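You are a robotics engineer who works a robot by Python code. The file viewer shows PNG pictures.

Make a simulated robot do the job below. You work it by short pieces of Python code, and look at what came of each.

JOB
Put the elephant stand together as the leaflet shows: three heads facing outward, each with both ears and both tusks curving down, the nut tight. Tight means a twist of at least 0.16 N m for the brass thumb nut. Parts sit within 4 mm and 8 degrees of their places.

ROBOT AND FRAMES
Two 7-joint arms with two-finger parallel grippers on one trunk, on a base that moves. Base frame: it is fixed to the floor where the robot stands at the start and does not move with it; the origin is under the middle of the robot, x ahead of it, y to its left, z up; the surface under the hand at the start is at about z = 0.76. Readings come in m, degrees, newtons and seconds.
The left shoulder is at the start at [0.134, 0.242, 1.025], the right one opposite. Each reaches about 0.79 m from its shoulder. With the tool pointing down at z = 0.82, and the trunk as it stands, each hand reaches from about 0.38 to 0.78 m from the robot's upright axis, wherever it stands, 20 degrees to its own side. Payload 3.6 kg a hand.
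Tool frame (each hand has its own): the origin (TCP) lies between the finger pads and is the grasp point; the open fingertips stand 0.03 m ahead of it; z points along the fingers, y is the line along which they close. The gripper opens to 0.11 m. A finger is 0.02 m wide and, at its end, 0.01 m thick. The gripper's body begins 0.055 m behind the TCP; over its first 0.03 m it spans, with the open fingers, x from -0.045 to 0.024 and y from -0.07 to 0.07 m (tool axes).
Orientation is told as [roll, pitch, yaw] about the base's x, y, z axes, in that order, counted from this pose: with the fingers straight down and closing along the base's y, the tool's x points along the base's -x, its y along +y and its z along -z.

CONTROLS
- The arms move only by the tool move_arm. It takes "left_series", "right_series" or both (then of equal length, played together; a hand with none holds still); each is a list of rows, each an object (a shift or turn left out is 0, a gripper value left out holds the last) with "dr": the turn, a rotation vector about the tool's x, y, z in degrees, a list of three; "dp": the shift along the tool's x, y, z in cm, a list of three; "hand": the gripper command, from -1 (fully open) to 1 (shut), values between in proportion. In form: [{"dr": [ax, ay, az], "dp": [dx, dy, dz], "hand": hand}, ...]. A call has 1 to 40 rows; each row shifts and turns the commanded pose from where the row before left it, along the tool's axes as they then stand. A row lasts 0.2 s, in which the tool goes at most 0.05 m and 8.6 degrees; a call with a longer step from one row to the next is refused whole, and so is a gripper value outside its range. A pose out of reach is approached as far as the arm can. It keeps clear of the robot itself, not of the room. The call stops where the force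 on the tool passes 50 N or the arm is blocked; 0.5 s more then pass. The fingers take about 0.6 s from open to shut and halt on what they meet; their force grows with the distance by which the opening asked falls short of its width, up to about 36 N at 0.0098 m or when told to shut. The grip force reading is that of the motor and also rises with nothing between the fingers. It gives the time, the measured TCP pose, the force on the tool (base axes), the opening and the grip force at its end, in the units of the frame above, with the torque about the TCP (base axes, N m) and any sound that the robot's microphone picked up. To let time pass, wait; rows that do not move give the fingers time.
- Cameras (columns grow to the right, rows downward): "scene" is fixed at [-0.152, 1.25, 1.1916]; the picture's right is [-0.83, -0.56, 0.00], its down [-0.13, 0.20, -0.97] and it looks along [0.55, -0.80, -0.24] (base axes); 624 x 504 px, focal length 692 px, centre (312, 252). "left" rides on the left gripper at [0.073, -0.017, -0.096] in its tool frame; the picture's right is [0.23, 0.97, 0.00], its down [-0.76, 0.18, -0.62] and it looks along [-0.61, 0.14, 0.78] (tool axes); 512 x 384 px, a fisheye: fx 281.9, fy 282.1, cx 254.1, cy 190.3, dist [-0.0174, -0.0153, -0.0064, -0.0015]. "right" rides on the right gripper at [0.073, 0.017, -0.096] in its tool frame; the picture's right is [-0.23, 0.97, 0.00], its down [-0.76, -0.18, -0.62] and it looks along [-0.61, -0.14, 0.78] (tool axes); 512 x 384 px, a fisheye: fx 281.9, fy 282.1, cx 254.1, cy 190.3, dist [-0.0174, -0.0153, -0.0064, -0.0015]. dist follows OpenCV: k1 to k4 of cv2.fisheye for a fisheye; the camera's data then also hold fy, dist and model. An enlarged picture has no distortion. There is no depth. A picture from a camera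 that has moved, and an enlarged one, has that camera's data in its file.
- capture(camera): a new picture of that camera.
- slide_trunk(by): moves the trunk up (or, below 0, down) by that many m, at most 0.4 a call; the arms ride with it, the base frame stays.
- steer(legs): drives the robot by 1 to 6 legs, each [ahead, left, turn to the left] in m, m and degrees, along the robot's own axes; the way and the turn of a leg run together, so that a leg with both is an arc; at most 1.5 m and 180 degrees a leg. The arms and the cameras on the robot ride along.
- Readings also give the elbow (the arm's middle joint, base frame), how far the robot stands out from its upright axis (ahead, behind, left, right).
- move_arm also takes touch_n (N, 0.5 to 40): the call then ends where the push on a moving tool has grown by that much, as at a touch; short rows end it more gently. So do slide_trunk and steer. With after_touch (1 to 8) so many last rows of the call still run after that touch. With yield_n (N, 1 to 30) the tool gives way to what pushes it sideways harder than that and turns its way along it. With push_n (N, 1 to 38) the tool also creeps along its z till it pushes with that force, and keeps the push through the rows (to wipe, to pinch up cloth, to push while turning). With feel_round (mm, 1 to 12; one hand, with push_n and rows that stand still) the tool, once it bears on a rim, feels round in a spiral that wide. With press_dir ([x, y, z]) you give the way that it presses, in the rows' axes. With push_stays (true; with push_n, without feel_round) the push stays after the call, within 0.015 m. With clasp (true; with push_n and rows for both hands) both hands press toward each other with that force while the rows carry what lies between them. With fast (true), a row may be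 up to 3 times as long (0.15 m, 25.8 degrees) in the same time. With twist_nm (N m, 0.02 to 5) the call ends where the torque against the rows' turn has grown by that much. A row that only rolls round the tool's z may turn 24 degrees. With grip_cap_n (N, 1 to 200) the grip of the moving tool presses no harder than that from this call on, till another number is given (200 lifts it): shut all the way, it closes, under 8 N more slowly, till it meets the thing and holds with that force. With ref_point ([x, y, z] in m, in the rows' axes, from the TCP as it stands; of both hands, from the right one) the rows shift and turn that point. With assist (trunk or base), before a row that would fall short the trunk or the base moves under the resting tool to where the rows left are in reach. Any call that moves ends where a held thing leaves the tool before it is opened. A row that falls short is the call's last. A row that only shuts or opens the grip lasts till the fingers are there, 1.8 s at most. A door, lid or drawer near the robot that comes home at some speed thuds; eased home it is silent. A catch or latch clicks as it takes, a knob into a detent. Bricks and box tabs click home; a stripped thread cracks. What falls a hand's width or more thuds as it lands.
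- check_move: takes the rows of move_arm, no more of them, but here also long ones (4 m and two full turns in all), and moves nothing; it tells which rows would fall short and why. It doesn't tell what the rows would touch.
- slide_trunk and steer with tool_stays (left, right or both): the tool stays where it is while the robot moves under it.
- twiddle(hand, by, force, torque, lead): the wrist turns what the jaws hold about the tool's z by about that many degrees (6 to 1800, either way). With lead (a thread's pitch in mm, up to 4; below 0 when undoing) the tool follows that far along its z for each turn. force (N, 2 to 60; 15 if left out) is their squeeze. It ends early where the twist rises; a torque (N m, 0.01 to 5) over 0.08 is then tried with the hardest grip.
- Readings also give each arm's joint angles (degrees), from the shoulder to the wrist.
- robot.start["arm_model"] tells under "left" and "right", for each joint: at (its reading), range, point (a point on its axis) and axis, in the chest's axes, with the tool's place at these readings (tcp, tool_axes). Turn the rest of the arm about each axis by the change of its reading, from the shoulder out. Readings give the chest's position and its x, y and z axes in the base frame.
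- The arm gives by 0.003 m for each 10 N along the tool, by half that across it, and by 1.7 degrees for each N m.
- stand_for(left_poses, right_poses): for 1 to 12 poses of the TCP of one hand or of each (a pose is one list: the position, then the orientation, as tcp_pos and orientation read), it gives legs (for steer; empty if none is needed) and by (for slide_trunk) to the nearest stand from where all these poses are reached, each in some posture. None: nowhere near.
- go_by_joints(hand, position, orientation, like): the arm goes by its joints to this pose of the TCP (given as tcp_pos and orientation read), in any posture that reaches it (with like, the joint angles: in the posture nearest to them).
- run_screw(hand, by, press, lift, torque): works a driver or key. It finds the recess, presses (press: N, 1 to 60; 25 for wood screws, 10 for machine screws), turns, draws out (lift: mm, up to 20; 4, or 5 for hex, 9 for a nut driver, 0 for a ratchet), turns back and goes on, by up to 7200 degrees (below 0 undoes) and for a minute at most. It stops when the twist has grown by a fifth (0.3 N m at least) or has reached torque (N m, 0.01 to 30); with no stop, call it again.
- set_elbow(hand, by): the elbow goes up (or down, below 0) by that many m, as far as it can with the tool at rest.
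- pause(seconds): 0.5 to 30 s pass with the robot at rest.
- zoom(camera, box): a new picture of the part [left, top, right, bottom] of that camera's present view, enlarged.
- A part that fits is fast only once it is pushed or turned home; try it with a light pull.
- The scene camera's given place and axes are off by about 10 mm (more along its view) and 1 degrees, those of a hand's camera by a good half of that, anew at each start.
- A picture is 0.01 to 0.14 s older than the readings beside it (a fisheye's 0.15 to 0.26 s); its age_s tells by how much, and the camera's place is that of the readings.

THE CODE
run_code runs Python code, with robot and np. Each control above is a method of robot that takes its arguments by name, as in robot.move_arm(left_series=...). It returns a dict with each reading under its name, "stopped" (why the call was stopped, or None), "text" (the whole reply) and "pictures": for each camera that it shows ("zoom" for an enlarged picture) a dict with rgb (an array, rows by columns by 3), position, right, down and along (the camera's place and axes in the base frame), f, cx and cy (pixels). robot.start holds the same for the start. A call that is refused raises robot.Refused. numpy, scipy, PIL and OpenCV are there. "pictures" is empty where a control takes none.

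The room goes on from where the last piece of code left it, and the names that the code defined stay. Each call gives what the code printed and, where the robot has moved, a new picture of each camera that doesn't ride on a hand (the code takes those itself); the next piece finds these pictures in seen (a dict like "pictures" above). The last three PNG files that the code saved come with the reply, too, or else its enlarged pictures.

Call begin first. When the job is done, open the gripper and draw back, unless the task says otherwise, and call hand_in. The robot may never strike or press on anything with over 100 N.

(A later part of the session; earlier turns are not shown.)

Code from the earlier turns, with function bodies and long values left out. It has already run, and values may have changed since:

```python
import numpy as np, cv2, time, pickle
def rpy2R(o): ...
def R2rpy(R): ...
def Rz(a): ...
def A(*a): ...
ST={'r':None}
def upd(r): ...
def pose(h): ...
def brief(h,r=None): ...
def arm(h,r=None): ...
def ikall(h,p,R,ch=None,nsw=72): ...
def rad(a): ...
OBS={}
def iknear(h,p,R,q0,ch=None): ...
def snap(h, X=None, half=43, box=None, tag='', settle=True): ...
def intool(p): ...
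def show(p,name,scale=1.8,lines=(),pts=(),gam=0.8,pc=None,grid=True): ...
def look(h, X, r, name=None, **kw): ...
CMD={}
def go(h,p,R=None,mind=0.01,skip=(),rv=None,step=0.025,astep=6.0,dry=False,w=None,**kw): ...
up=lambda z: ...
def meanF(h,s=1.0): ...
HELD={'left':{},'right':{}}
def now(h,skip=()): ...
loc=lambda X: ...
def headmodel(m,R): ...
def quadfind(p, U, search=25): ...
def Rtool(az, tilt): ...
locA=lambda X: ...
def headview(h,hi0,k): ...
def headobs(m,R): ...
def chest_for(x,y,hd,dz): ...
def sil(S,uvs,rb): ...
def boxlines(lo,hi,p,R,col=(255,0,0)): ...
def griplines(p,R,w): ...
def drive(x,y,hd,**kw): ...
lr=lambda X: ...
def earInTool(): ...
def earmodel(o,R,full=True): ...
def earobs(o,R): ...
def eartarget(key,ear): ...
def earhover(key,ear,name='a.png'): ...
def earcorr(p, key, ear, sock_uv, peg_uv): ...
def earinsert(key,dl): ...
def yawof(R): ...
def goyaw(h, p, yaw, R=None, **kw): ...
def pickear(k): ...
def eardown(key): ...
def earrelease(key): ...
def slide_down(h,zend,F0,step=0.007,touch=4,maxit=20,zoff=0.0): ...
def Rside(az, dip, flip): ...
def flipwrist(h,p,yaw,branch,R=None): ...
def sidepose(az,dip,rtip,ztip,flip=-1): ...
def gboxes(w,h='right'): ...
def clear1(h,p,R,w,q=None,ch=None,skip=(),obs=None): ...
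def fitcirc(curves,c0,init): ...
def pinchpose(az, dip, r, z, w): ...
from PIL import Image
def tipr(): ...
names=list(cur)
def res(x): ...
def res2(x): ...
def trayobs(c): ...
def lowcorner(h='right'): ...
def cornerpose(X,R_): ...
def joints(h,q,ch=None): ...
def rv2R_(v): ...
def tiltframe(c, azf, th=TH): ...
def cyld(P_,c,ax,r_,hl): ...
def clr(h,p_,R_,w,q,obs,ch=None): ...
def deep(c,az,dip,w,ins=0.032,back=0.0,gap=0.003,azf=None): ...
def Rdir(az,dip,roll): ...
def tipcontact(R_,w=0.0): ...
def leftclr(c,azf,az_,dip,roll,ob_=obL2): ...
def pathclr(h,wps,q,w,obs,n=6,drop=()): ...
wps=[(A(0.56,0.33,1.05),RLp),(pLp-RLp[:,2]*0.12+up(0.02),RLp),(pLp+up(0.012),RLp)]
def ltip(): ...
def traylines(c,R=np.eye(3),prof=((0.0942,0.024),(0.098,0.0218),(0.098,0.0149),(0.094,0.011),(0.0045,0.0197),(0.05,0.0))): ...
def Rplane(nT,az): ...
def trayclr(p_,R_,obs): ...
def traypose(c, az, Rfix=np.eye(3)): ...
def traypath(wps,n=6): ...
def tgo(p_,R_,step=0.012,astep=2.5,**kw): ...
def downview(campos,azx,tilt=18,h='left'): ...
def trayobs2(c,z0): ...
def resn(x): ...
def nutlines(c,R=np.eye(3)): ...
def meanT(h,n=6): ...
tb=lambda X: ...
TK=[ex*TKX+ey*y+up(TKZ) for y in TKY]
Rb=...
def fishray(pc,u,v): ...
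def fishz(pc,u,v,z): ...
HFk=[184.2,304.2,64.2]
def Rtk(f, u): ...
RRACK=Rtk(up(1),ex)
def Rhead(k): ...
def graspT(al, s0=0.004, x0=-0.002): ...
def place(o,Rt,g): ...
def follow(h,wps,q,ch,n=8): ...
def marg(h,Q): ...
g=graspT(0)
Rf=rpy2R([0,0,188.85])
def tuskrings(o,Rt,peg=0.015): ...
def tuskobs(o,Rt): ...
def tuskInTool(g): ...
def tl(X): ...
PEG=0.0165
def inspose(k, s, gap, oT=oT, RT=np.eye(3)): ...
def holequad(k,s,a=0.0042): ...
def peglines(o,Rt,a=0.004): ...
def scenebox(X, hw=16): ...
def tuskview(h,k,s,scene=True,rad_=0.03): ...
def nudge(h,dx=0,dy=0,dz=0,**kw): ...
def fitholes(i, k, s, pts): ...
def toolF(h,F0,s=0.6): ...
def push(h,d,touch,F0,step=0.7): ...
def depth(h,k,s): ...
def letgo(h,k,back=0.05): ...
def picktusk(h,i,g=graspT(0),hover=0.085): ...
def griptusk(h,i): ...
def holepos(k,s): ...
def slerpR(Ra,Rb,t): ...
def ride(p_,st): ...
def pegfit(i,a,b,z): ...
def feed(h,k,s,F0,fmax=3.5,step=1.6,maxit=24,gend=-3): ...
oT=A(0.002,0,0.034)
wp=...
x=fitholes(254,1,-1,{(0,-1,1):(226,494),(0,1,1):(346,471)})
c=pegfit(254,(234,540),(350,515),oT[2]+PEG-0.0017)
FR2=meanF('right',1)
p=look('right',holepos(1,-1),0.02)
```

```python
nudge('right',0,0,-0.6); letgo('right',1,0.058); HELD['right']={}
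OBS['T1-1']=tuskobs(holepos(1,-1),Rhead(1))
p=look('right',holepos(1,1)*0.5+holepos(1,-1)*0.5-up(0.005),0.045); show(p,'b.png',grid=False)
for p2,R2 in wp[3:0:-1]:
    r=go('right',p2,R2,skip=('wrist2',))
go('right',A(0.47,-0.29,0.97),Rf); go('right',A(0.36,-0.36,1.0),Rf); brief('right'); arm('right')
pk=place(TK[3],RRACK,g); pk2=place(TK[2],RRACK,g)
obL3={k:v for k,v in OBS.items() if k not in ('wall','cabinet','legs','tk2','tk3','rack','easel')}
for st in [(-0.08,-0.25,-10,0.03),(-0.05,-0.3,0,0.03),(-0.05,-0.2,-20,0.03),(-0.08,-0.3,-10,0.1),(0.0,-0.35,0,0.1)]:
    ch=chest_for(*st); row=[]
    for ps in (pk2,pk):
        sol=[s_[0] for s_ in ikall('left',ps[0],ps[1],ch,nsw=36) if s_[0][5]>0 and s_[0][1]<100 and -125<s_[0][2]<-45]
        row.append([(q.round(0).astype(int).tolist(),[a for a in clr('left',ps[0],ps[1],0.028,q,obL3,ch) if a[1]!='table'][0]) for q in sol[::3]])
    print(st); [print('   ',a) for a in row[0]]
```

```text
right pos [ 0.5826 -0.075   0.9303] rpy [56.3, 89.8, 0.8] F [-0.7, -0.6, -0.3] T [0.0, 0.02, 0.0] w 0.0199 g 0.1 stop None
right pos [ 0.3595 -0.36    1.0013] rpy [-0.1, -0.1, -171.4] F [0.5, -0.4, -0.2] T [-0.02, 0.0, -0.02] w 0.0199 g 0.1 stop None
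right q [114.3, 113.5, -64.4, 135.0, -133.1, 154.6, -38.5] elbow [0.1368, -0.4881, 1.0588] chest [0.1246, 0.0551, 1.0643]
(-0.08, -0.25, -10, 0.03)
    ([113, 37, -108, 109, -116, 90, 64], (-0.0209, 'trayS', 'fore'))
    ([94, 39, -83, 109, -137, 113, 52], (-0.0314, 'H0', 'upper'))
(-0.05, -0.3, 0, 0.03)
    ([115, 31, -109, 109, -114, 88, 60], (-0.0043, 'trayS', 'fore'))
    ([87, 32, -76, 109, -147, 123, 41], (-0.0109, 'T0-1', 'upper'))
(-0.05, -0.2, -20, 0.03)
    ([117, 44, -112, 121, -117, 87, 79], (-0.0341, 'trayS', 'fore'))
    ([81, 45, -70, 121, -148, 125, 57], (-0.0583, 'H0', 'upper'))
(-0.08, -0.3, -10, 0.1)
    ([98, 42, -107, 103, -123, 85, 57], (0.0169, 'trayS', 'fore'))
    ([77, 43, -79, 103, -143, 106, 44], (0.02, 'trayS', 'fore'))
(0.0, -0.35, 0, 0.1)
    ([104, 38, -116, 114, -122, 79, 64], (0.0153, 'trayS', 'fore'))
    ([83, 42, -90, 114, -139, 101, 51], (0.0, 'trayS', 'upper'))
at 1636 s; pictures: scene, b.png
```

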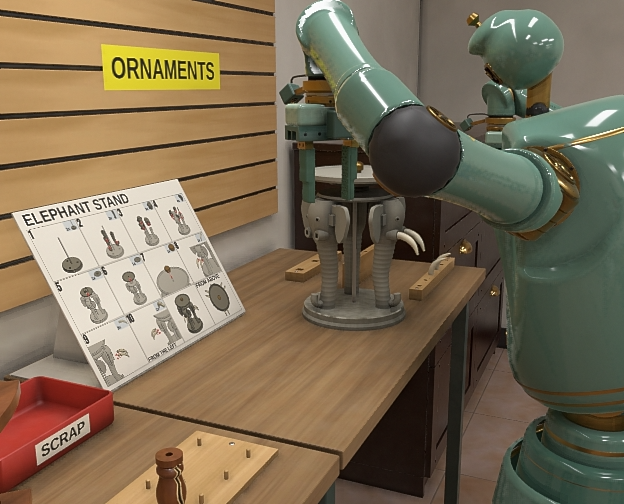

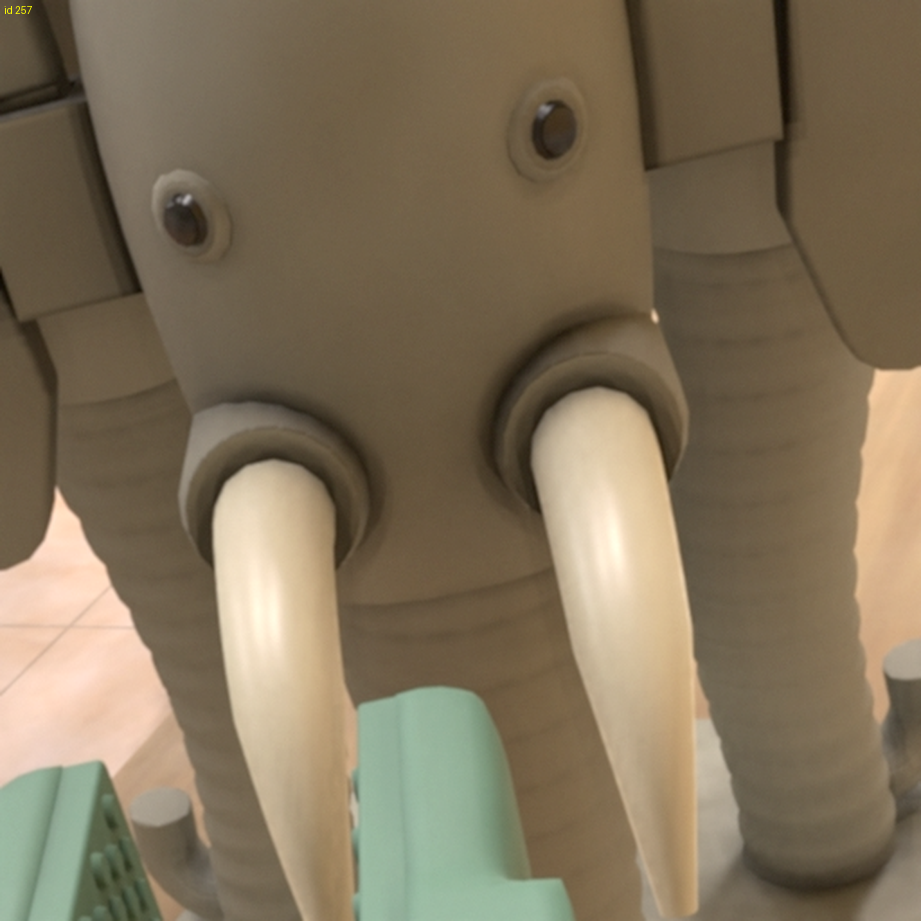

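```python
for st in [(-0.05,-0.42,10,0.1),(-0.08,-0.40,0,0.1),(-0.02,-0.45,20,0.1),(-0.1,-0.35,0,0.15),(-0.1,-0.35,10,0.1)]:
    ch=chest_for(*st); row=[]
    for ps in (pk2,):
        sol=[s_[0] for s_ in ikall('left',ps[0],ps[1],ch,nsw=36) if s_[0][5]>0 and s_[0][1]<100 and -125<s_[0][2]<-45]
        row.append([(q.round(0).astype(int).tolist(),[a for a in clr('left',ps[0],ps[1],0.028,q,obL3,ch) if a[1]!='table'][0]) for q in sol[::2]])
    print(st); [print('   ',a) for a in row[0]]
Rlook=Rz(60)@Rb@np.eye(3); Rlook=rpy2R([0,-25,-160+65]); 
go('right',A(0.36,-0.38,1.0),Rlook); arm('right')
pc_=robot.capture(camera='right')['pictures']['right']; Image.fromarray(pc_['rgb']).resize((1024,768)).save('a.png'); print(pc_['position'],pc_['along'])
```

```text
(-0.05, -0.42, 10, 0.1)
    ([97, 31, -105, 92, -120, 86, 37], (0.0754, 'trayS', 'fore'))
    ([73, 30, -71, 92, -153, 116, 18], (0.0783, 'E01', 'fore'))
    ([89, 32, -94, 92, -131, 96, 32], (0.0748, 'E01', 'fore'))
(-0.08, -0.4, 0, 0.1)
    ([95, 41, -102, 96, -123, 88, 39], (0.0662, 'trayS', 'fore'))
    ([67, 39, -63, 96, -156, 118, 19], (0.0726, 'E01', 'fore'))
    ([85, 42, -89, 96, -133, 98, 34], (0.067, 'E01', 'fore'))
(-0.02, -0.45, 20, 0.1)
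    ([98, 22, -107, 88, -118, 85, 32], (0.0904, 'trayS', 'fore'))
    ([70, 20, -66, 88, -164, 123, 5], (0.0944, 'T1-1', 'cam'))
    ([84, 23, -86, 88, -139, 104, 21], (0.0871, 'E01', 'fore'))
(-0.1, -0.35, 0, 0.15)
    ([84, 28, -99, 78, -125, 86, 37], (0.0776, 'trayS', 'fore'))
    ([97, 24, -120, 78, -104, 69, 43], (0.0848, 'trayS', 'fore'))
    ([70, 27, -77, 78, -146, 102, 26], (0.0795, 'E01', 'fore'))
(-0.1, -0.35, 10, 0.1)
    ([95, 15, -102, 74, -119, 89, 33], (0.0822, 'trayS', 'fore'))
    ([106, 11, -121, 74, -97, 73, 38], (0.0897, 'trayS', 'fore'))
    ([83, 15, -83, 74, -141, 105, 24], (0.0791, 'E01', 'fore'))
right q [68.8, 121.6, -34.6, 143.0, -128.8, 133.5, -96.5] elbow [0.1335, -0.4644, 1.1716] chest [0.1247, 0.0551, 1.0641]
[ 0.3867 -0.2782  1.057 ] [-0.2168 -0.8653 -0.4518]
at 1639 s; pictures: scene, a.png
```

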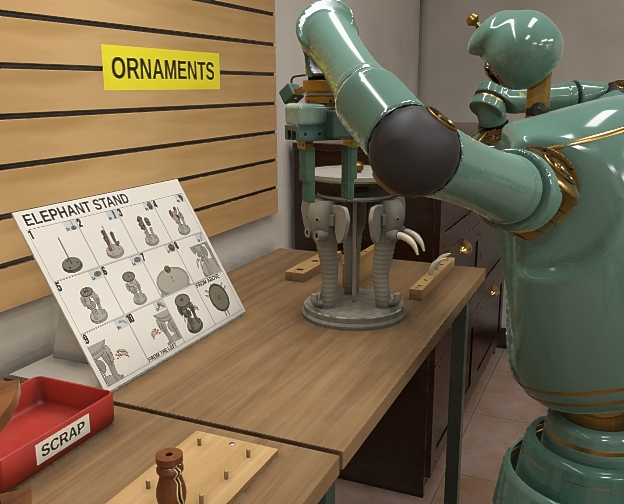

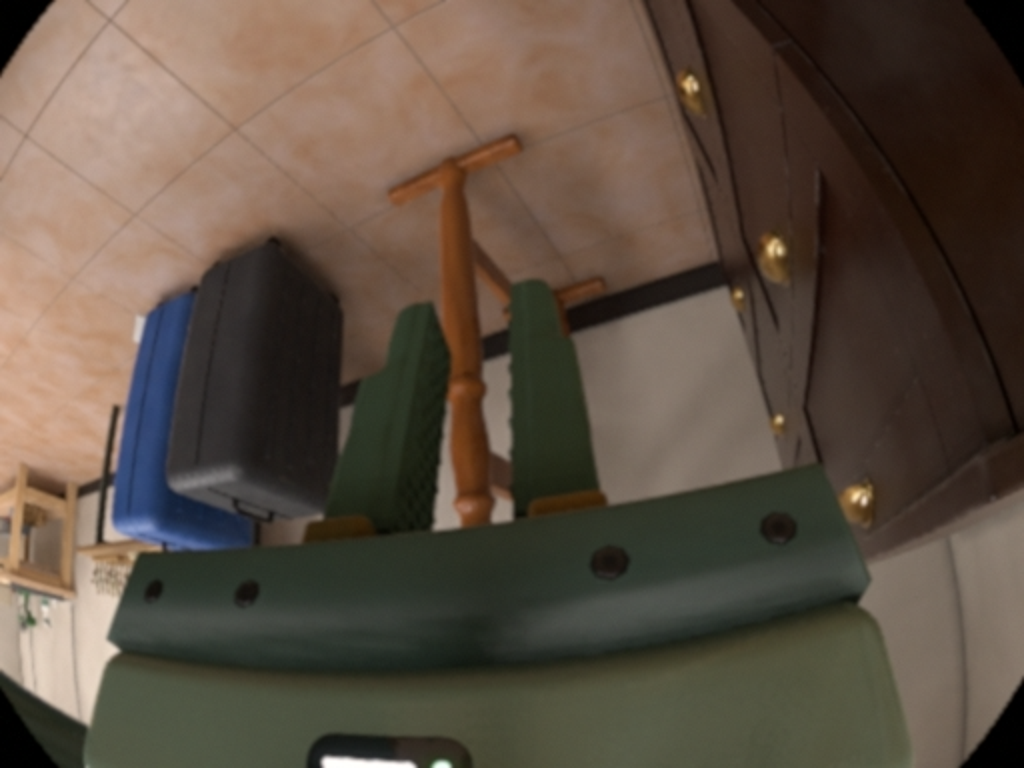

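```python
go('right',A(0.37,-0.38,1.0),rpy2R([0,0,200])); go('right',A(0.37,-0.39,0.98),rpy2R([0,0,110])); arm('right')
go('left',A(0.33,0.40,1.08),rpy2R([0,0,185])); arm('left')
r=robot.slide_trunk(by=0.07); upd(r)
r=drive(-0.10,0.02,10); r=drive(-0.10,-0.35,10); brief('left'); brief('right'); arm('left'); now('left'); now('right'); print(ST['r']['stands out'])
```

```text
right q [108.9, 117.3, -66.4, 131.1, -128.6, 142.2, 40.7] elbow [0.1169, -0.4841, 1.0637] chest [0.1254, 0.0564, 1.0627]
left q [141.1, 69.8, -82.7, 125.7, -117.2, 150.6, -3.1] elbow [0.1612, 0.5931, 1.1391] chest [0.1254, 0.0563, 1.0627]
robot [-0.096, 0.0195, 9.7] None
robot [-0.105, -0.3548, 9.6] None
left pos [0.1997 0.0059 1.1478] rpy [0.0, 0.0, -175.3] F [-0.3, -0.2, -0.1] T [0.0, 0.03, -0.01] w 0.0496 g 0.1 stop None
right pos [ 0.2382 -0.7853  1.0509] rpy [0.1, 0.2, 109.9] F [0.3, -0.6, 0.6] T [-0.03, 0.0, -0.03] w 0.0199 g 0.1 stop None
left q [132.0, 67.2, -81.8, 121.0, -121.1, 150.2, -5.7] elbow [0.0225, 0.1921, 1.2058] chest [-0.0334, -0.3444, 1.1348]
clearance now (0.2038, 'trayS', 'f-')
clearance now (0.2591, 'cabinet', 'body')
[0.463, 0.32, 0.585, 0.583]
at 1654 s; pictures: scene
```

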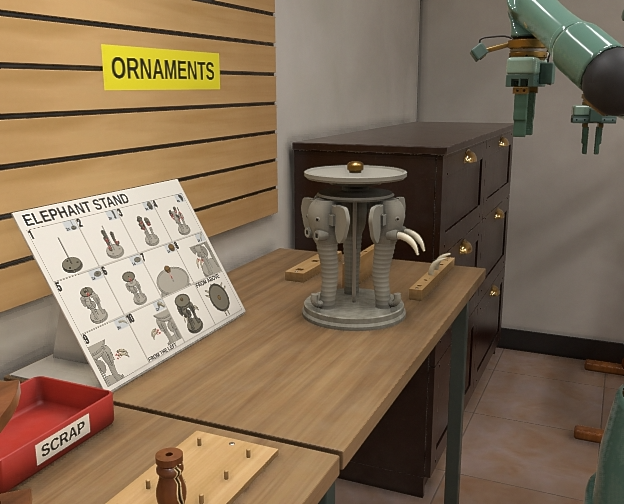

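```python
oT=A(0.002,0,0.034)
go('left',A(0.27,-0.12,1.02),pk2[1]); go('left',A(0.42,-0.19,0.93),pk2[1]); arm('left'); now('left')
picktusk('left',2); arm('left'); now('left',skip=('tk2','rack'))
```

```text
left q [96.8, 19.9, -85.1, 84.5, -132.2, 113.6, 25.9] elbow [0.2298, 0.0264, 1.1096] chest [-0.0341, -0.3426, 1.1351]
clearance now (0.0742, 'tk3', 'f+')
left pos [ 0.4424 -0.1883  0.8189] rpy [-0.2, 0.1, -170.8] F [0.2, 0.7, 0.3] T [-0.01, 0.0, 0.01] w 0.028 g 0.0 stop None
left q [85.7, 15.4, -87.5, 72.1, -135.3, 100.9, 25.3] elbow [0.2309, 0.0026, 1.0483] chest [-0.034, -0.3425, 1.1351]
clearance now (0.0142, 'tk3', 'F+')
at 1665 s; pictures: scene, a.png
```

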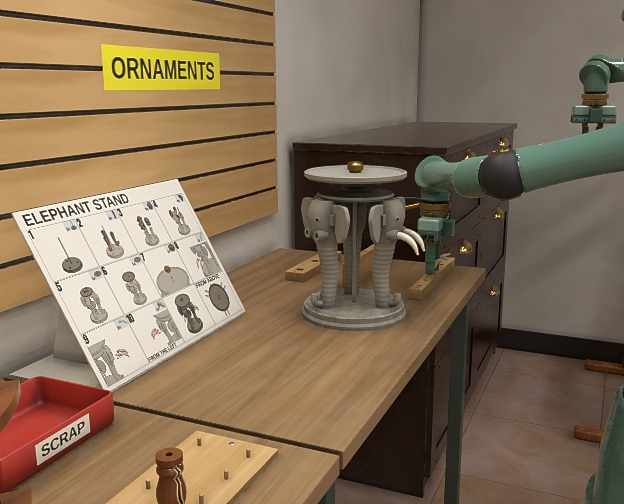

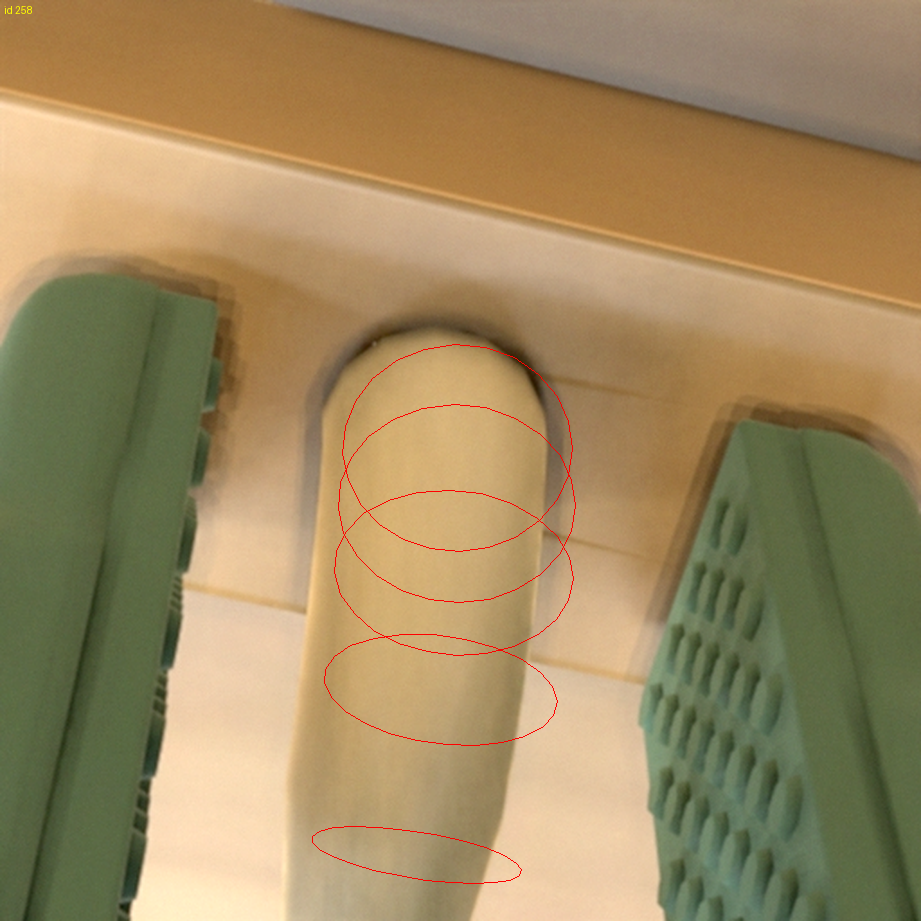

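```python
nudge('left',0.2,-0.7,0.6); griptusk('left',2)
obL4={k:v for k,v in OBS.items() if k not in ('cabinet','legs','ears','tk3','rack','H2')}
for st in [(0.03,0.1,0,0.1),(0.05,0.15,10,0.1),(0.05,0.05,10,0.05),(0.03,0.2,0,0.1),(0.05,0.1,15,0.1)]:
    ch=chest_for(*st); print(st)
    for ps in (inspose(2,1,PEG+0.04),inspose(2,-1,0)):
        sol=[s_[0] for s_ in ikall('left',ps[0],ps[1],ch,nsw=36) if s_[0][5]>0 and s_[0][1]<100 and -110<s_[0][2]<-50]
        for q in sol[::3]: print('    ',q.round(0).astype(int).tolist(),joints('left',q,ch)[0][3].round(2),[a for a in clr('left',ps[0],ps[1],0.012,q,obL4,ch) if a[1]!='table' and a[2][0] not in 'fF'][0])
```

```text
left pos [ 0.4437 -0.1867  0.8178] rpy [-0.1, 0.0, -171.1] F [-0.1, 0.5, -0.2] T [0.04, 0.02, 0.03] w 0.012 g 35.6 stop None
left pos [ 0.4433 -0.1858  0.8532] rpy [-0.1, 0.0, -171.1] F [0.1, 0.2, -0.3] T [-0.03, 0.02, 0.01] w 0.012 g 35.8 stop None
(0.03, 0.1, 0, 0.1)
     [74, 35, -74, 54, -61, 120, -145] [0.37 0.5  1.01] (0.0525, 'leaflet', 'wrist')
     [65, 31, -51, 54, -82, 128, -141] [0.36 0.48 0.97] (0.0498, 'leaflet', 'wrist')
     [77, 29, -80, 55, -51, 109, -140] [0.39 0.47 1.01] (0.0533, 'leaflet', 'wrist')
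     [68, 26, -58, 55, -72, 115, -134] [0.37 0.46 0.98] (0.0494, 'leaflet', 'wrist')
(0.05, 0.15, 10, 0.1)
     [80, 16, -85, 46, -55, 116, -144] [0.37 0.51 1.01] (0.0521, 'leaflet', 'wrist')
     [69, 12, -54, 46, -86, 125, -139] [0.36 0.49 0.97] (0.0485, 'leaflet', 'wrist')
     [81, 7, -88, 41, -49, 110, -141] [0.39 0.47 1.02] (0.0544, 'leaflet', 'wrist')
     [71, 4, -59, 41, -80, 117, -135] [0.37 0.45 0.98] (0.0502, 'leaflet', 'wrist')
(0.05, 0.05, 10, 0.05)
     [86, 31, -82, 57, -58, 124, -144] [0.36 0.49 0.99] (0.0519, 'leaflet', 'wrist')
     [77, 28, -59, 57, -77, 130, -138] [0.35 0.47 0.95] (0.0482, 'leaflet', 'wrist')
     [89, 25, -88, 59, -47, 111, -138] [0.38 0.46 0.99] (0.0519, 'leaflet', 'wrist')
     [74, 21, -55, 59, -77, 120, -129] [0.37 0.44 0.94] (0.046, 'leaflet', 'wrist')
(0.03, 0.2, 0, 0.1)
     [79, 27, -85, 58, -45, 101, -137] [0.39 0.56 1.02] (0.0472, 'leaflet', 'wrist')
     [64, 22, -52, 58, -76, 111, -128] [0.37 0.54 0.96] (0.0411, 'leaflet', 'wrist')
     [81, 18, -88, 53, -40, 96, -135] [0.41 0.51 1.02] (0.05, 'leaflet', 'wrist')
     [68, 14, -57, 53, -72, 104, -126] [0.39 0.5  0.97] (0.0444, 'leaflet', 'wrist')
(0.05, 0.1, 15, 0.1)
     [81, 3, -77, 20, -85, 147, -167] [0.37 0.42 1.02] (0.0399, 'leaflet', 'wrist')
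     [86, 3, -107, 20, -56, 145, -171] [0.37 0.42 1.03] (0.038, 'leaflet', 'wrist')
     [81, -5, -79, 16, -76, 138, -160] [0.37 0.38 1.02] (0.047, 'leaflet', 'wrist')
     [85, -6, -109, 16, -47, 137, -164] [0.38 0.38 1.03] (0.045, 'leaflet', 'wrist')
     [80, -6, -70, 16, -87, 140, -160] [0.37 0.38 1.02] (0.0472, 'leaflet', 'wrist')
at 1672 s; pictures: scene, a.png, b.png
```

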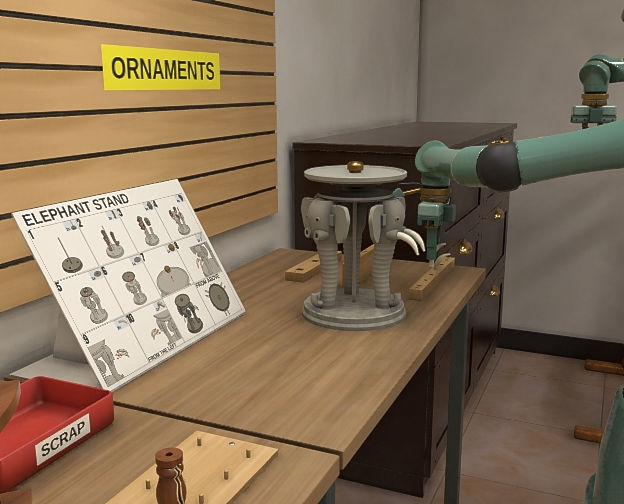

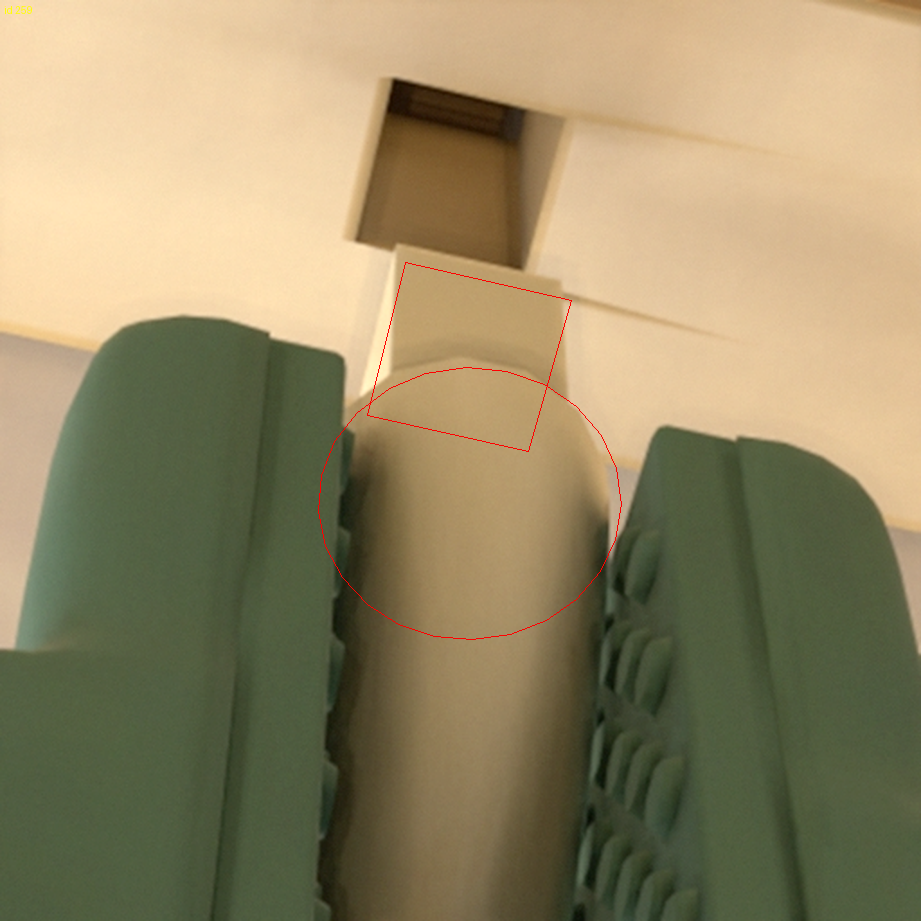

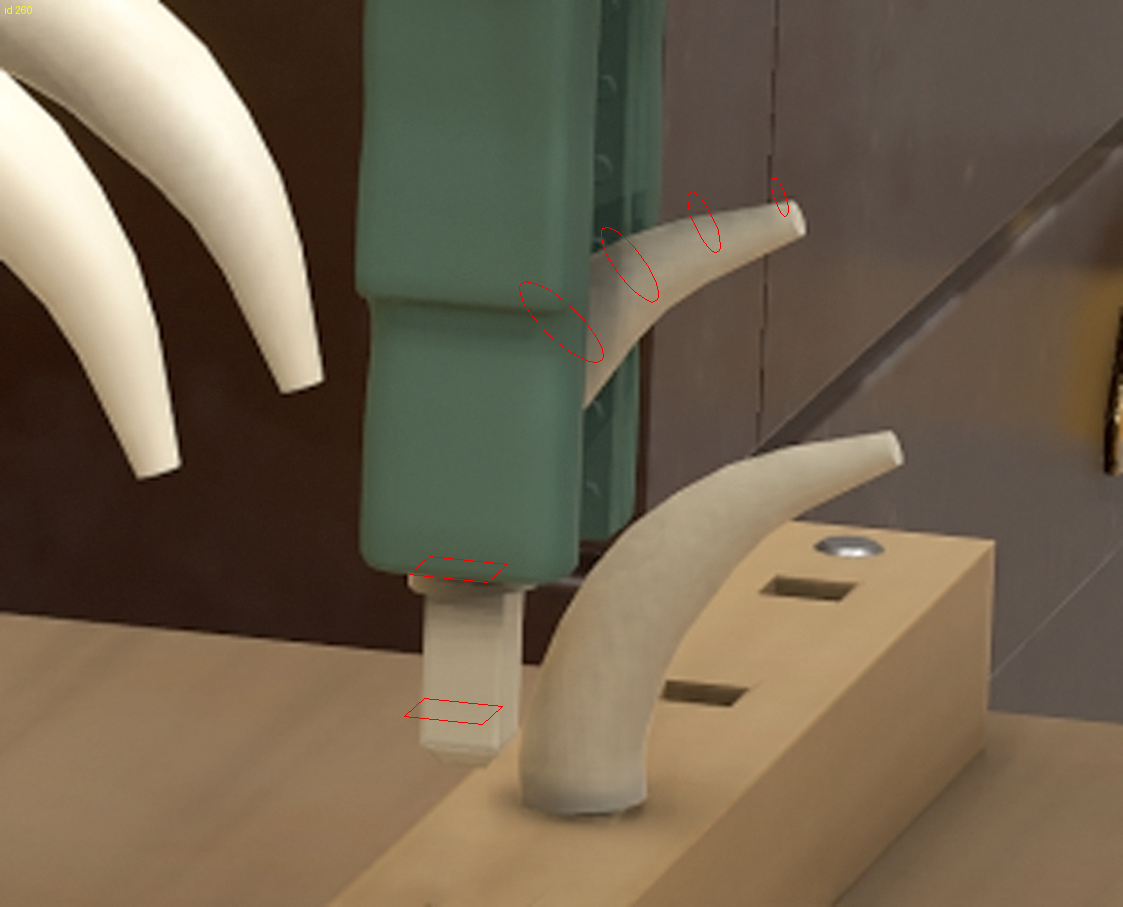

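```python
import inspect
h='left'
p0,R0=pose(h); print(p0.round(3)); brief(h)
q=np.array(ST['r']['left_joints']) if 'left_joints' in ST['r'] else None
print([k for k in ST['r'].keys()])
c5=pegfit(259,(398,244),(561,281),0.0355+PEG-0.0017)
go(h,A(0.435,-0.187,0.93),R0,skip=('wrist2','rack','tk3'),mind=0.005); brief(h)
for p in (A(0.27,-0.12,1.02),A(0.20,0.0,1.12)):
    go(h,p,R0,skip=('wrist2',),dry=True)
```

```text
[ 0.444 -0.186  0.853]
left pos [ 0.4436 -0.1861  0.8533] rpy [-0.1, 0.0, -171.1] F [-1.2, 0.3, 0.4] T [0.01, -0.02, 0.01] w 0.012 g 35.6 stop None
['stopped', 'text', 'clock', 'left_tcp_pos', 'left_orientation', 'left_wrist_force', 'left_mean force', 'left_wrist_torque', 'left_gripper_width', 'left_grasp_force', 'left_joint angles', 'left_elbow', 'right_tcp_pos', 'right_orientation', 'right_wrist_force', 'right_mean force', 'right_wrist_torque', 'right_gripper_width', 'right_grasp_force', 'right_joint angles', 'right_elbow', 'trunk travel left (down, up)', 'robot x, y, heading', 'stands out', 'chest position', 'chest axes', 'pictures']
peg centre [ 0.0022 -0.0005  0.0503] width 0.0079
left pos [ 0.4513 -0.1853  0.9281] rpy [-0.2, 0.2, -1.3] F [-0.3, 0.3, 0.4] T [-0.01, -0.05, 0.02] w 0.012 g 35.8 stop None
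clear (0.0676, 'tk3', 'tuskh', np.float64(0.0)) False [  84.   13.  -64.   74. -162.  134.  174.] left hand would fall short: row 6, 7, 8, 9, 10, 11 (row 6: the arm is stretched; short by 0.017 m and 0.0 degrees; no clear posture reaches the last pose from here; it does with the base 0.2 m ahead and 0.0 to the left; with assist the robot looks for a place from which the rows are in reach)
clear (0.0676, 'tk3', 'tuskh', np.float64(0.0)) False [  84.   13.  -64.   74. -162.  134.  174.] left hand would fall short: row 7, 8, 9, 10, 11, 12, 13, 14, 15, 16, 17 (row 7: the arm is stretched; short by 0.027 m and 0.0 degrees; no clear posture reaches the last pose from here; it does with the base 0.212 m ahead and -0.212 to the left; with assist the robot looks for a place from which the rows are in reach)
at 1678 s; pictures: scene
```

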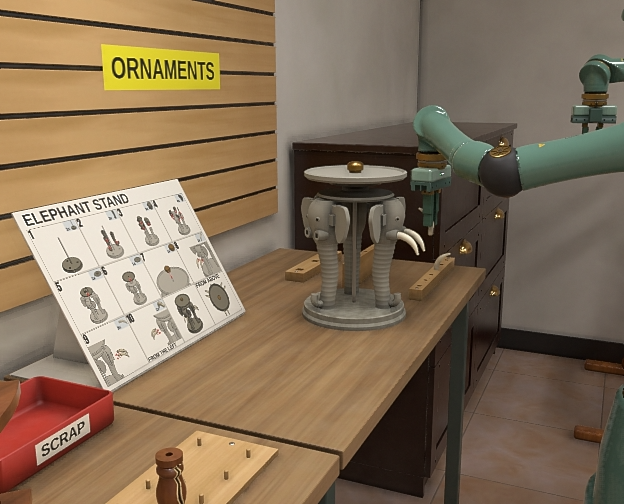

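```python
R0=np.array([[-1.,0,0],[0,1,0],[0,0,-1]])
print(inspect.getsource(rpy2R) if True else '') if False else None
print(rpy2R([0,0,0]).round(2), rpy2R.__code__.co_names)
print(ST['r']['left_orientation'],ST['r']['left_joint angles'],ST['r']['left_elbow'])
print(pose('left')[1].round(2))
print([l for l in ST['r']['text'].split('\n') if 'sound' in l.lower()])
CMD.clear()
pz=snap('scene',box=(290,150,470,335)); show(pz,'a.png')
p=snap('left'); show(p,'b.png')
for nm in ('q','p0','c5'): print(nm)
```

```text
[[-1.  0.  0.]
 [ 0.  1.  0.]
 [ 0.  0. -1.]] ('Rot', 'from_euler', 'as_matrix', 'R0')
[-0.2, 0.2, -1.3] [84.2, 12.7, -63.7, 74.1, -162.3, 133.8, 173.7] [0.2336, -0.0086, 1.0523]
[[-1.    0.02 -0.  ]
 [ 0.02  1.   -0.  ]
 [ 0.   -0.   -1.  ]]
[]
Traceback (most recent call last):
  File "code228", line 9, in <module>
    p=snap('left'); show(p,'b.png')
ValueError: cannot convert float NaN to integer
at 1679 s; pictures: scene, a.png
```

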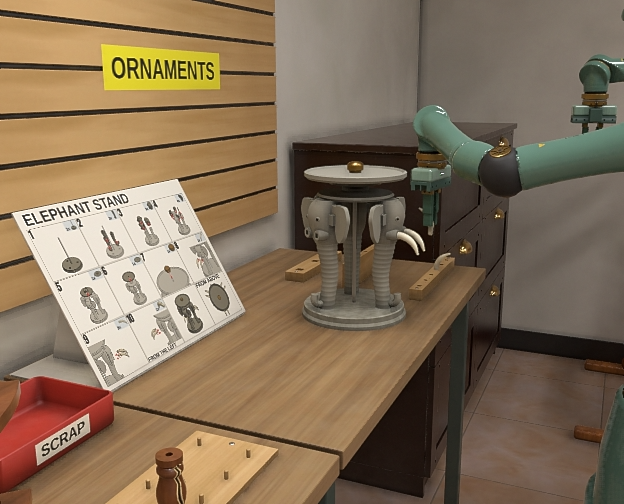

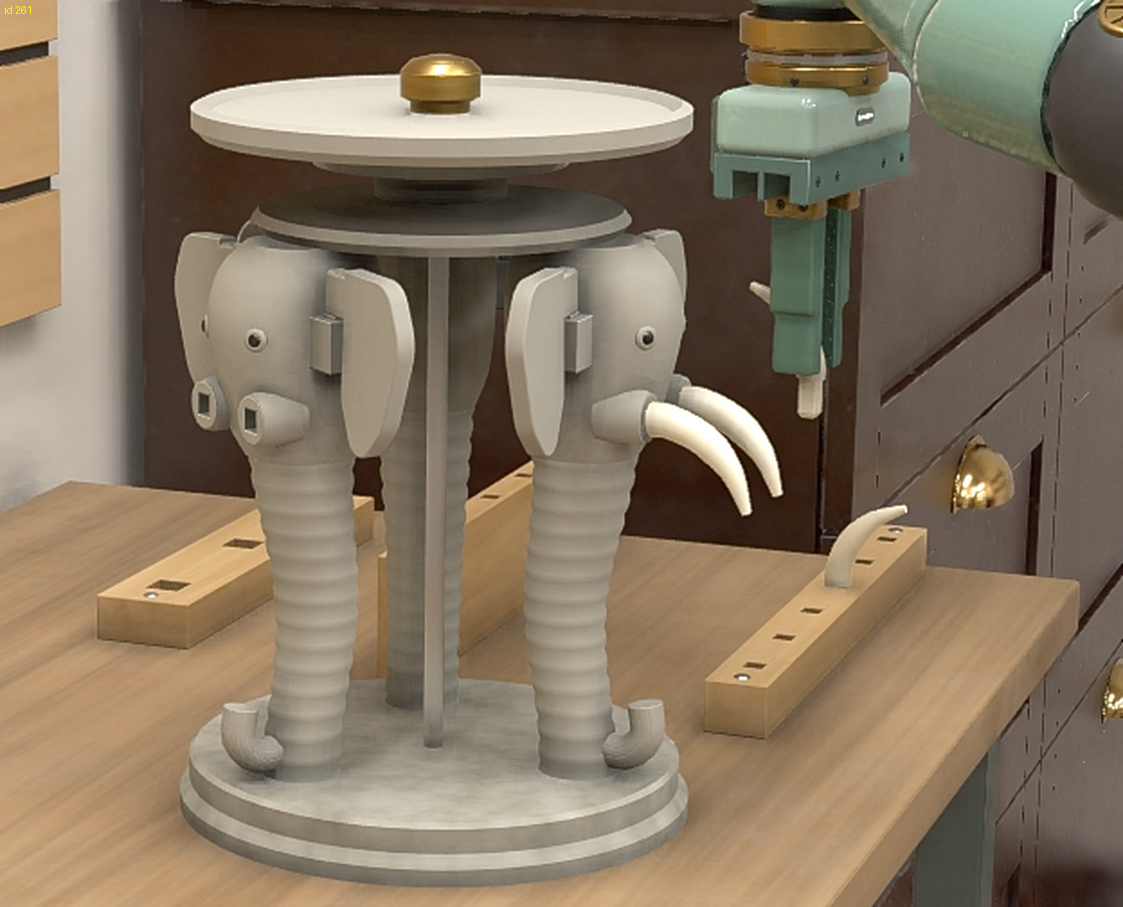

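```python
h='left'
import traceback
try:
    p=snap('left'); print(p.keys()); show(p,'b.png')
except Exception: traceback.print_exc()
qn=np.array(ST['r']['left_joint angles'])
wps=[(A(0.42,-0.185,0.96),rpy2R([0,0,-60])),(A(0.38,-0.17,0.99),rpy2R([0,0,-120])),(A(0.34,-0.15,1.02),rpy2R([0,0,189]))]
pathclr(h,wps,qn,0.012,OBS)
```

```text
Traceback (most recent call last):
  File "code229", line 4, in <module>
    p=snap('left'); print(p.keys()); show(p,'b.png')
  File "<string>", line 9, in snap
ValueError: cannot convert float NaN to integer
[ 0.42  -0.185  0.96 ] (0.0876, 'tk3', 'f-', np.float64(0.17)) [  99.   20.  -83.   84. -133.  118.  134.]
[ 0.38 -0.17  0.99] (0.0853, 'trayS', 'cam', np.float64(0.83)) [ 113.   27.  -96.   96. -114.  107.   85.]
[ 0.34 -0.15  1.02] (0.0835, 'trayS', 'cam', np.float64(0.17)) [ 118.   34.  -96.  106. -111.  108.   36.]
at 1680 s; pictures: scene
```

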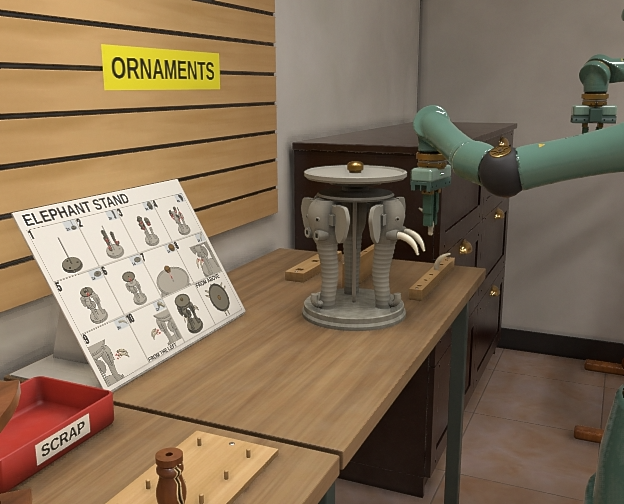

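```python
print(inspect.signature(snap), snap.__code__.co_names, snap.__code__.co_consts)
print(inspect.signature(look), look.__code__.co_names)
import types
used={}
for nme,fn in list(globals().items()):
    if isinstance(fn,types.FunctionType):
        def names(c):
            s=set(c.co_names)
            for k_ in c.co_consts:
                if isinstance(k_,types.CodeType): s|=names(k_)
            return s
        for g_ in names(fn.__code__):
            if g_ in ('q','p0','c5','f','e','h','p','nm','R0','wps','qn','pz','used','nme','fn','names','g_'): used.setdefault(g_,[]).append(nme)
print(used)
```

```text
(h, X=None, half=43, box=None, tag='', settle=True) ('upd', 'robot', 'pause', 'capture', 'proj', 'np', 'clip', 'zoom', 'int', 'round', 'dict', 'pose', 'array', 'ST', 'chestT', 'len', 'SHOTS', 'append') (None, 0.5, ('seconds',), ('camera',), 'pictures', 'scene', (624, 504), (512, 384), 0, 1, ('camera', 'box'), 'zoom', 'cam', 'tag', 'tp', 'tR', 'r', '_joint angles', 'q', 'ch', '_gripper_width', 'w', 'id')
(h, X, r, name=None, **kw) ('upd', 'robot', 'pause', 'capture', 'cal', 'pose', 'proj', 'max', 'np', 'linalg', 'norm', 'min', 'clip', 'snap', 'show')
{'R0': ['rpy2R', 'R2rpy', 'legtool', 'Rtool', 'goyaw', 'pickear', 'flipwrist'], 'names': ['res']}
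at 1680 s; pictures: none, as the robot has not moved
```

```python
for wp,wR in wps:
    go('left',wp,wR,skip=('wrist2',)); brief('left')
print(ST['r']['left_joint angles'],ST['r']['left_elbow'])
qn=np.array(ST['r']['left_joint angles'])
pathclr('left',[(A(0.27,-0.12,1.06),rpy2R([0,0,189])),(A(0.22,-0.05,1.12),rpy2R([0,0,189]))],qn,0.012,OBS)
pr,Rr=pose('left'); p=look('left',pr+Rr@A(0.002,0,0.037),0.02); show(p,'a.png',pc=intool(p),lines=peglines(A(0.0022,-0.0005,0.0355),np.eye(3))[1:])
```

```text
left pos [ 0.4199 -0.1835  0.9598] rpy [-0.2, -0.1, -59.8] F [0.3, -0.3, -0.3] T [0.02, 0.0, 0.0] w 0.012 g 35.6 stop None
left pos [ 0.381  -0.1718  0.991 ] rpy [0.0, 0.1, -119.9] F [-0.2, -0.4, -0.7] T [-0.02, 0.0, 0.02] w 0.012 g 35.6 stop None
left pos [ 0.3404 -0.1507  1.0202] rpy [0.3, 0.0, -171.0] F [-0.2, -0.7, 0.0] T [0.0, -0.02, -0.02] w 0.012 g 35.7 stop None
[111.0, 34.0, -87.0, 106.4, -119.5, 117.4, 32.8] [0.1865, 0.0927, 1.1769]
[ 0.27 -0.12  1.06] (0.1155, 'trayS', 'cam', np.float64(0.17)) [ 115.   44.  -82.  121. -116.  124.   35.]
[ 0.22 -0.05  1.12] (0.1486, 'trayS', 'cam', np.float64(0.17)) [ 121.   58.  -75.  124. -117.  141.   17.]
at 1688 s; pictures: scene, a.png
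```

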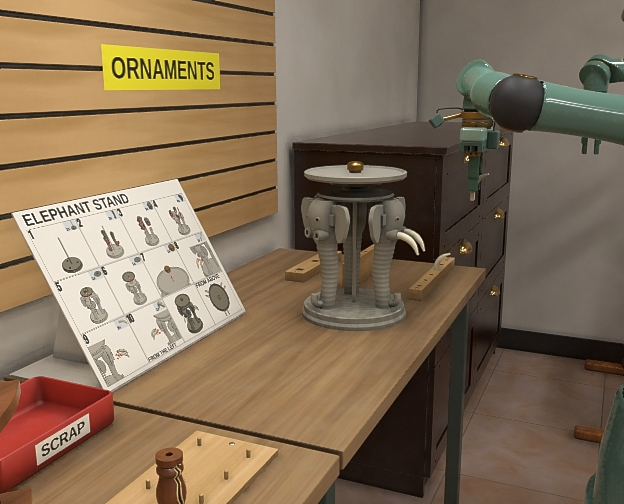

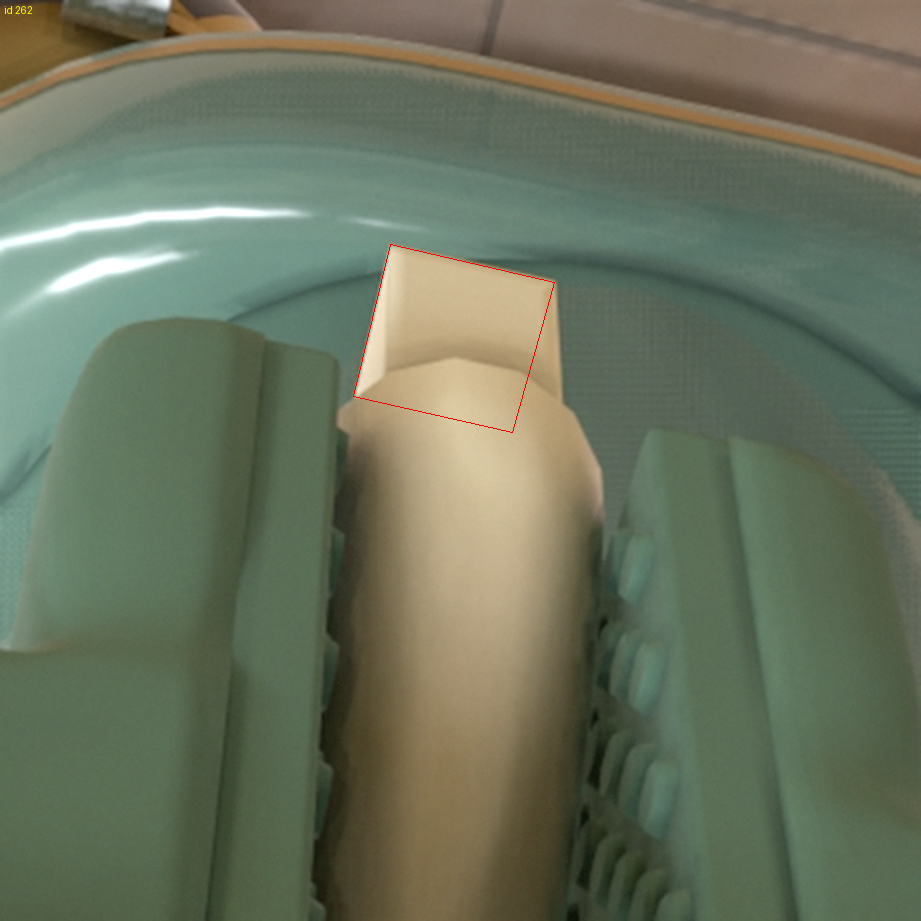

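```python
go('left',A(0.27,-0.12,1.06),rpy2R([0,0,189]),skip=('wrist2',))
go('left',A(0.23,-0.05,1.12),rpy2R([0,0,189]),skip=('wrist2',)); brief('left')
print(ST['r']['left_joint angles'],ST['r']['left_elbow'],ST['r']['stands out'])
drive(-0.10,0.15,0); brief('left'); brief('right')
print(ST['r']['chest position'])
for s in (1,-1): print(s,holepos(2,s).round(4),inspose(2,s,PEG+0.04)[0].round(3))
```

```text
left pos [ 0.2301 -0.0493  1.1204] rpy [-0.2, 0.0, -170.9] F [0.1, 0.3, -0.6] T [0.01, -0.02, -0.01] w 0.012 g 35.9 stop None
[128.3, 57.6, -84.0, 122.0, -111.7, 134.3, 18.6] [0.0716, 0.1734, 1.2221] [0.483, 0.32, 0.554, 0.583]
robot [-0.101, 0.1541, -0.7] None
left pos [0.2874 0.392  1.1207] rpy [-0.1, 0.1, 178.8] F [0.8, 0.1, 0.2] T [-0.01, 0.01, 0.01] w 0.012 g 35.0 stop None
right pos [ 0.1645 -0.3312  1.0508] rpy [0.2, 0.2, 99.5] F [-0.5, 0.2, 0.5] T [-0.01, 0.0, -0.02] w 0.0199 g 0.0 stop None
[-0.0257, 0.1518, 1.1341]
1 [0.519  0.1858 0.9337] [0.558 0.267 0.932]
-1 [0.5507 0.1705 0.9337] [0.59  0.252 0.932]
at 1695 s; pictures: scene
```

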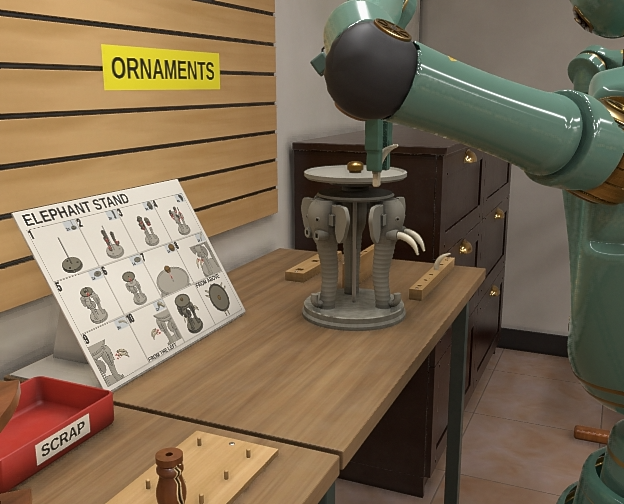

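```python
drive(0.03,0.15,0); brief('left'); brief('right')
print(ST['r']['chest position'])
oT=A(0.0022,-0.0005,0.0355)
k,s=2,-1
pI,RI=inspose(k,s,PEG+0.04,oT=oT)
pS,RS=pose('left')
print(pI.round(3),RI.round(2),R2rpy(RI))
qn=np.array(ST['r']['left_joint angles'])
wps=[(A(0.46,0.36,1.09),slerpR(RS,RI,0.33)),(A(0.52,0.33,1.03),slerpR(RS,RI,0.66)),(pI+rad(HFk[2])*0.015+up(0.04),slerpR(RS,RI,0.9)),(pI,RI)]
pathclr('left',wps,qn,0.012,OBS)
```

```text
robot [0.0354, 0.1525, 0.5] None
left pos [0.4141 0.3924 1.1216] rpy [-0.2, 0.0, 179.4] F [0.7, -0.2, -0.8] T [0.0, -0.02, -0.02] w 0.012 g 36.4 stop None
right pos [ 0.299  -0.3326  1.0511] rpy [0.1, 0.2, 100.2] F [-0.4, -0.5, -1.4] T [-0.02, -0.03, 0.01] w 0.0199 g 0.0 stop None
[0.1044, 0.1486, 1.134]
[0.59  0.253 0.932] [[ 0.   -0.9  -0.44]
 [ 0.    0.44 -0.9 ]
 [ 1.    0.    0.  ]] [-64.2  90.    0. ]
[0.46 0.36 1.09] (0.1438, 'trayS', 'f+', np.float64(1.0)) [109.  69. -75. 124. -92.  89.   0.]
[0.52 0.33 1.03] (0.108, 'trayS', 'f+', np.float64(1.0)) [ 78.  63. -63. 104. -63.  71. -59.]
[0.597 0.267 0.972] (0.0588, 'leaflet', 'wrist', np.float64(1.0)) [  72.   30.  -56.   59.  -70.  105. -114.]
[0.59  0.253 0.932] (0.0183, 'leaflet', 'fore', np.float64(1.0)) [  72.   19.  -59.   38.  -79.  127. -145.]
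at 1698 s; pictures: scene
```

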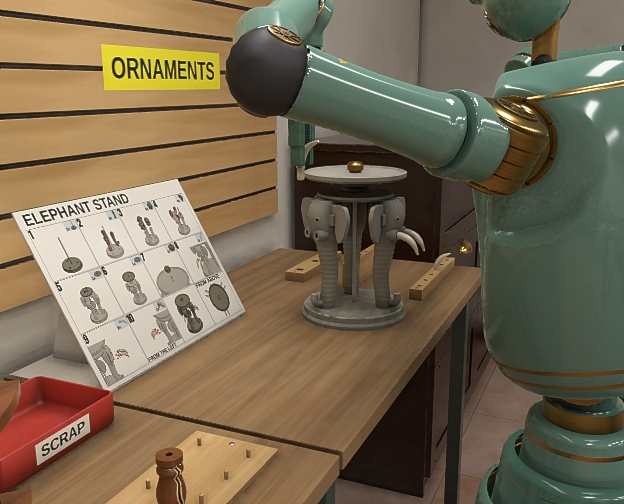

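```python
print(OBS['leaflet'].shape if hasattr(OBS['leaflet'],'shape') else type(OBS['leaflet']))
L_=OBS['leaflet']; print(L_.min(0).round(3),L_.max(0).round(3))
for gap in (0,PEG+0.005,PEG+0.015,PEG+0.025,PEG+0.04):
    for dz in (0,0.03):
        pp,RR=inspose(2,-1,gap,oT=oT); pp=pp+up(dz)
        q2,_=iknear('left',pp,RR,A(72,19,-59,38,-79,127,-145.) if False else np.array([72,19,-59,38,-79,127,-145.]))
        print(round(gap,4),dz,q2.round(0),clr('left',pp,RR,0.012,q2,OBS)[:3])
```

```text
(660, 3)
[0.622 0.183 0.76 ] [0.842 0.634 1.027]
0 0 [  65.   19.  -52.   53.  -78.  112. -130.] [(0.0036, 'H2', 'f+'), (0.004, 'H2', 'f-'), (0.0166, 'L2', 'f+')]
0 0.03 [  67.   21.  -54.   58.  -73.  108. -124.] [(0.0036, 'H2', 'f+'), (0.0079, 'H2', 'f-'), (0.0284, 'L2', 'f+')]
0.0215 0 [  68.   20.  -55.   49.  -77.  116. -135.] [(0.0247, 'H2', 'f-'), (0.025, 'H2', 'f+'), (0.0364, 'leaflet', 'fore')]
0.0215 0.03 [  69.   21.  -54.   54.  -75.  114. -128.] [(0.0251, 'H2', 'f+'), (0.0256, 'H2', 'f-'), (0.0445, 'L2', 'f+')]
0.0315 0 [  69.   20.  -57.   46.  -77.  119. -137.] [(0.0312, 'leaflet', 'fore'), (0.0344, 'leaflet', 'wrist'), (0.0345, 'H2', 'f-')]
0.0315 0.03 [  70.   22.  -56.   52.  -74.  116. -131.] [(0.0351, 'H2', 'f+'), (0.0352, 'H2', 'f-'), (0.045, 'leaflet', 'wrist')]
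0.0415 0 [  70.   19.  -55.   43.  -80.  123. -140.] [(0.0264, 'leaflet', 'fore'), (0.0317, 'leaflet', 'wrist'), (0.0444, 'H2', 'f-')]
0.0415 0.03 [  72.   22.  -57.   49.  -74.  118. -133.] [(0.0409, 'leaflet', 'fore'), (0.0415, 'leaflet', 'wrist'), (0.045, 'H2', 'f-')]
0.0565 0 [  72.   19.  -59.   38.  -79.  127. -145.] [(0.0183, 'leaflet', 'fore'), (0.027, 'leaflet', 'wrist'), (0.0437, 'leaflet', 'neck')]
0.0565 0.03 [  73.   22.  -58.   45.  -75.  122. -137.] [(0.0331, 'leaflet', 'fore'), (0.0367, 'leaflet', 'wrist'), (0.0582, 'leaflet', 'neck')]
at 1698 s; pictures: none, as the robot has not moved
```

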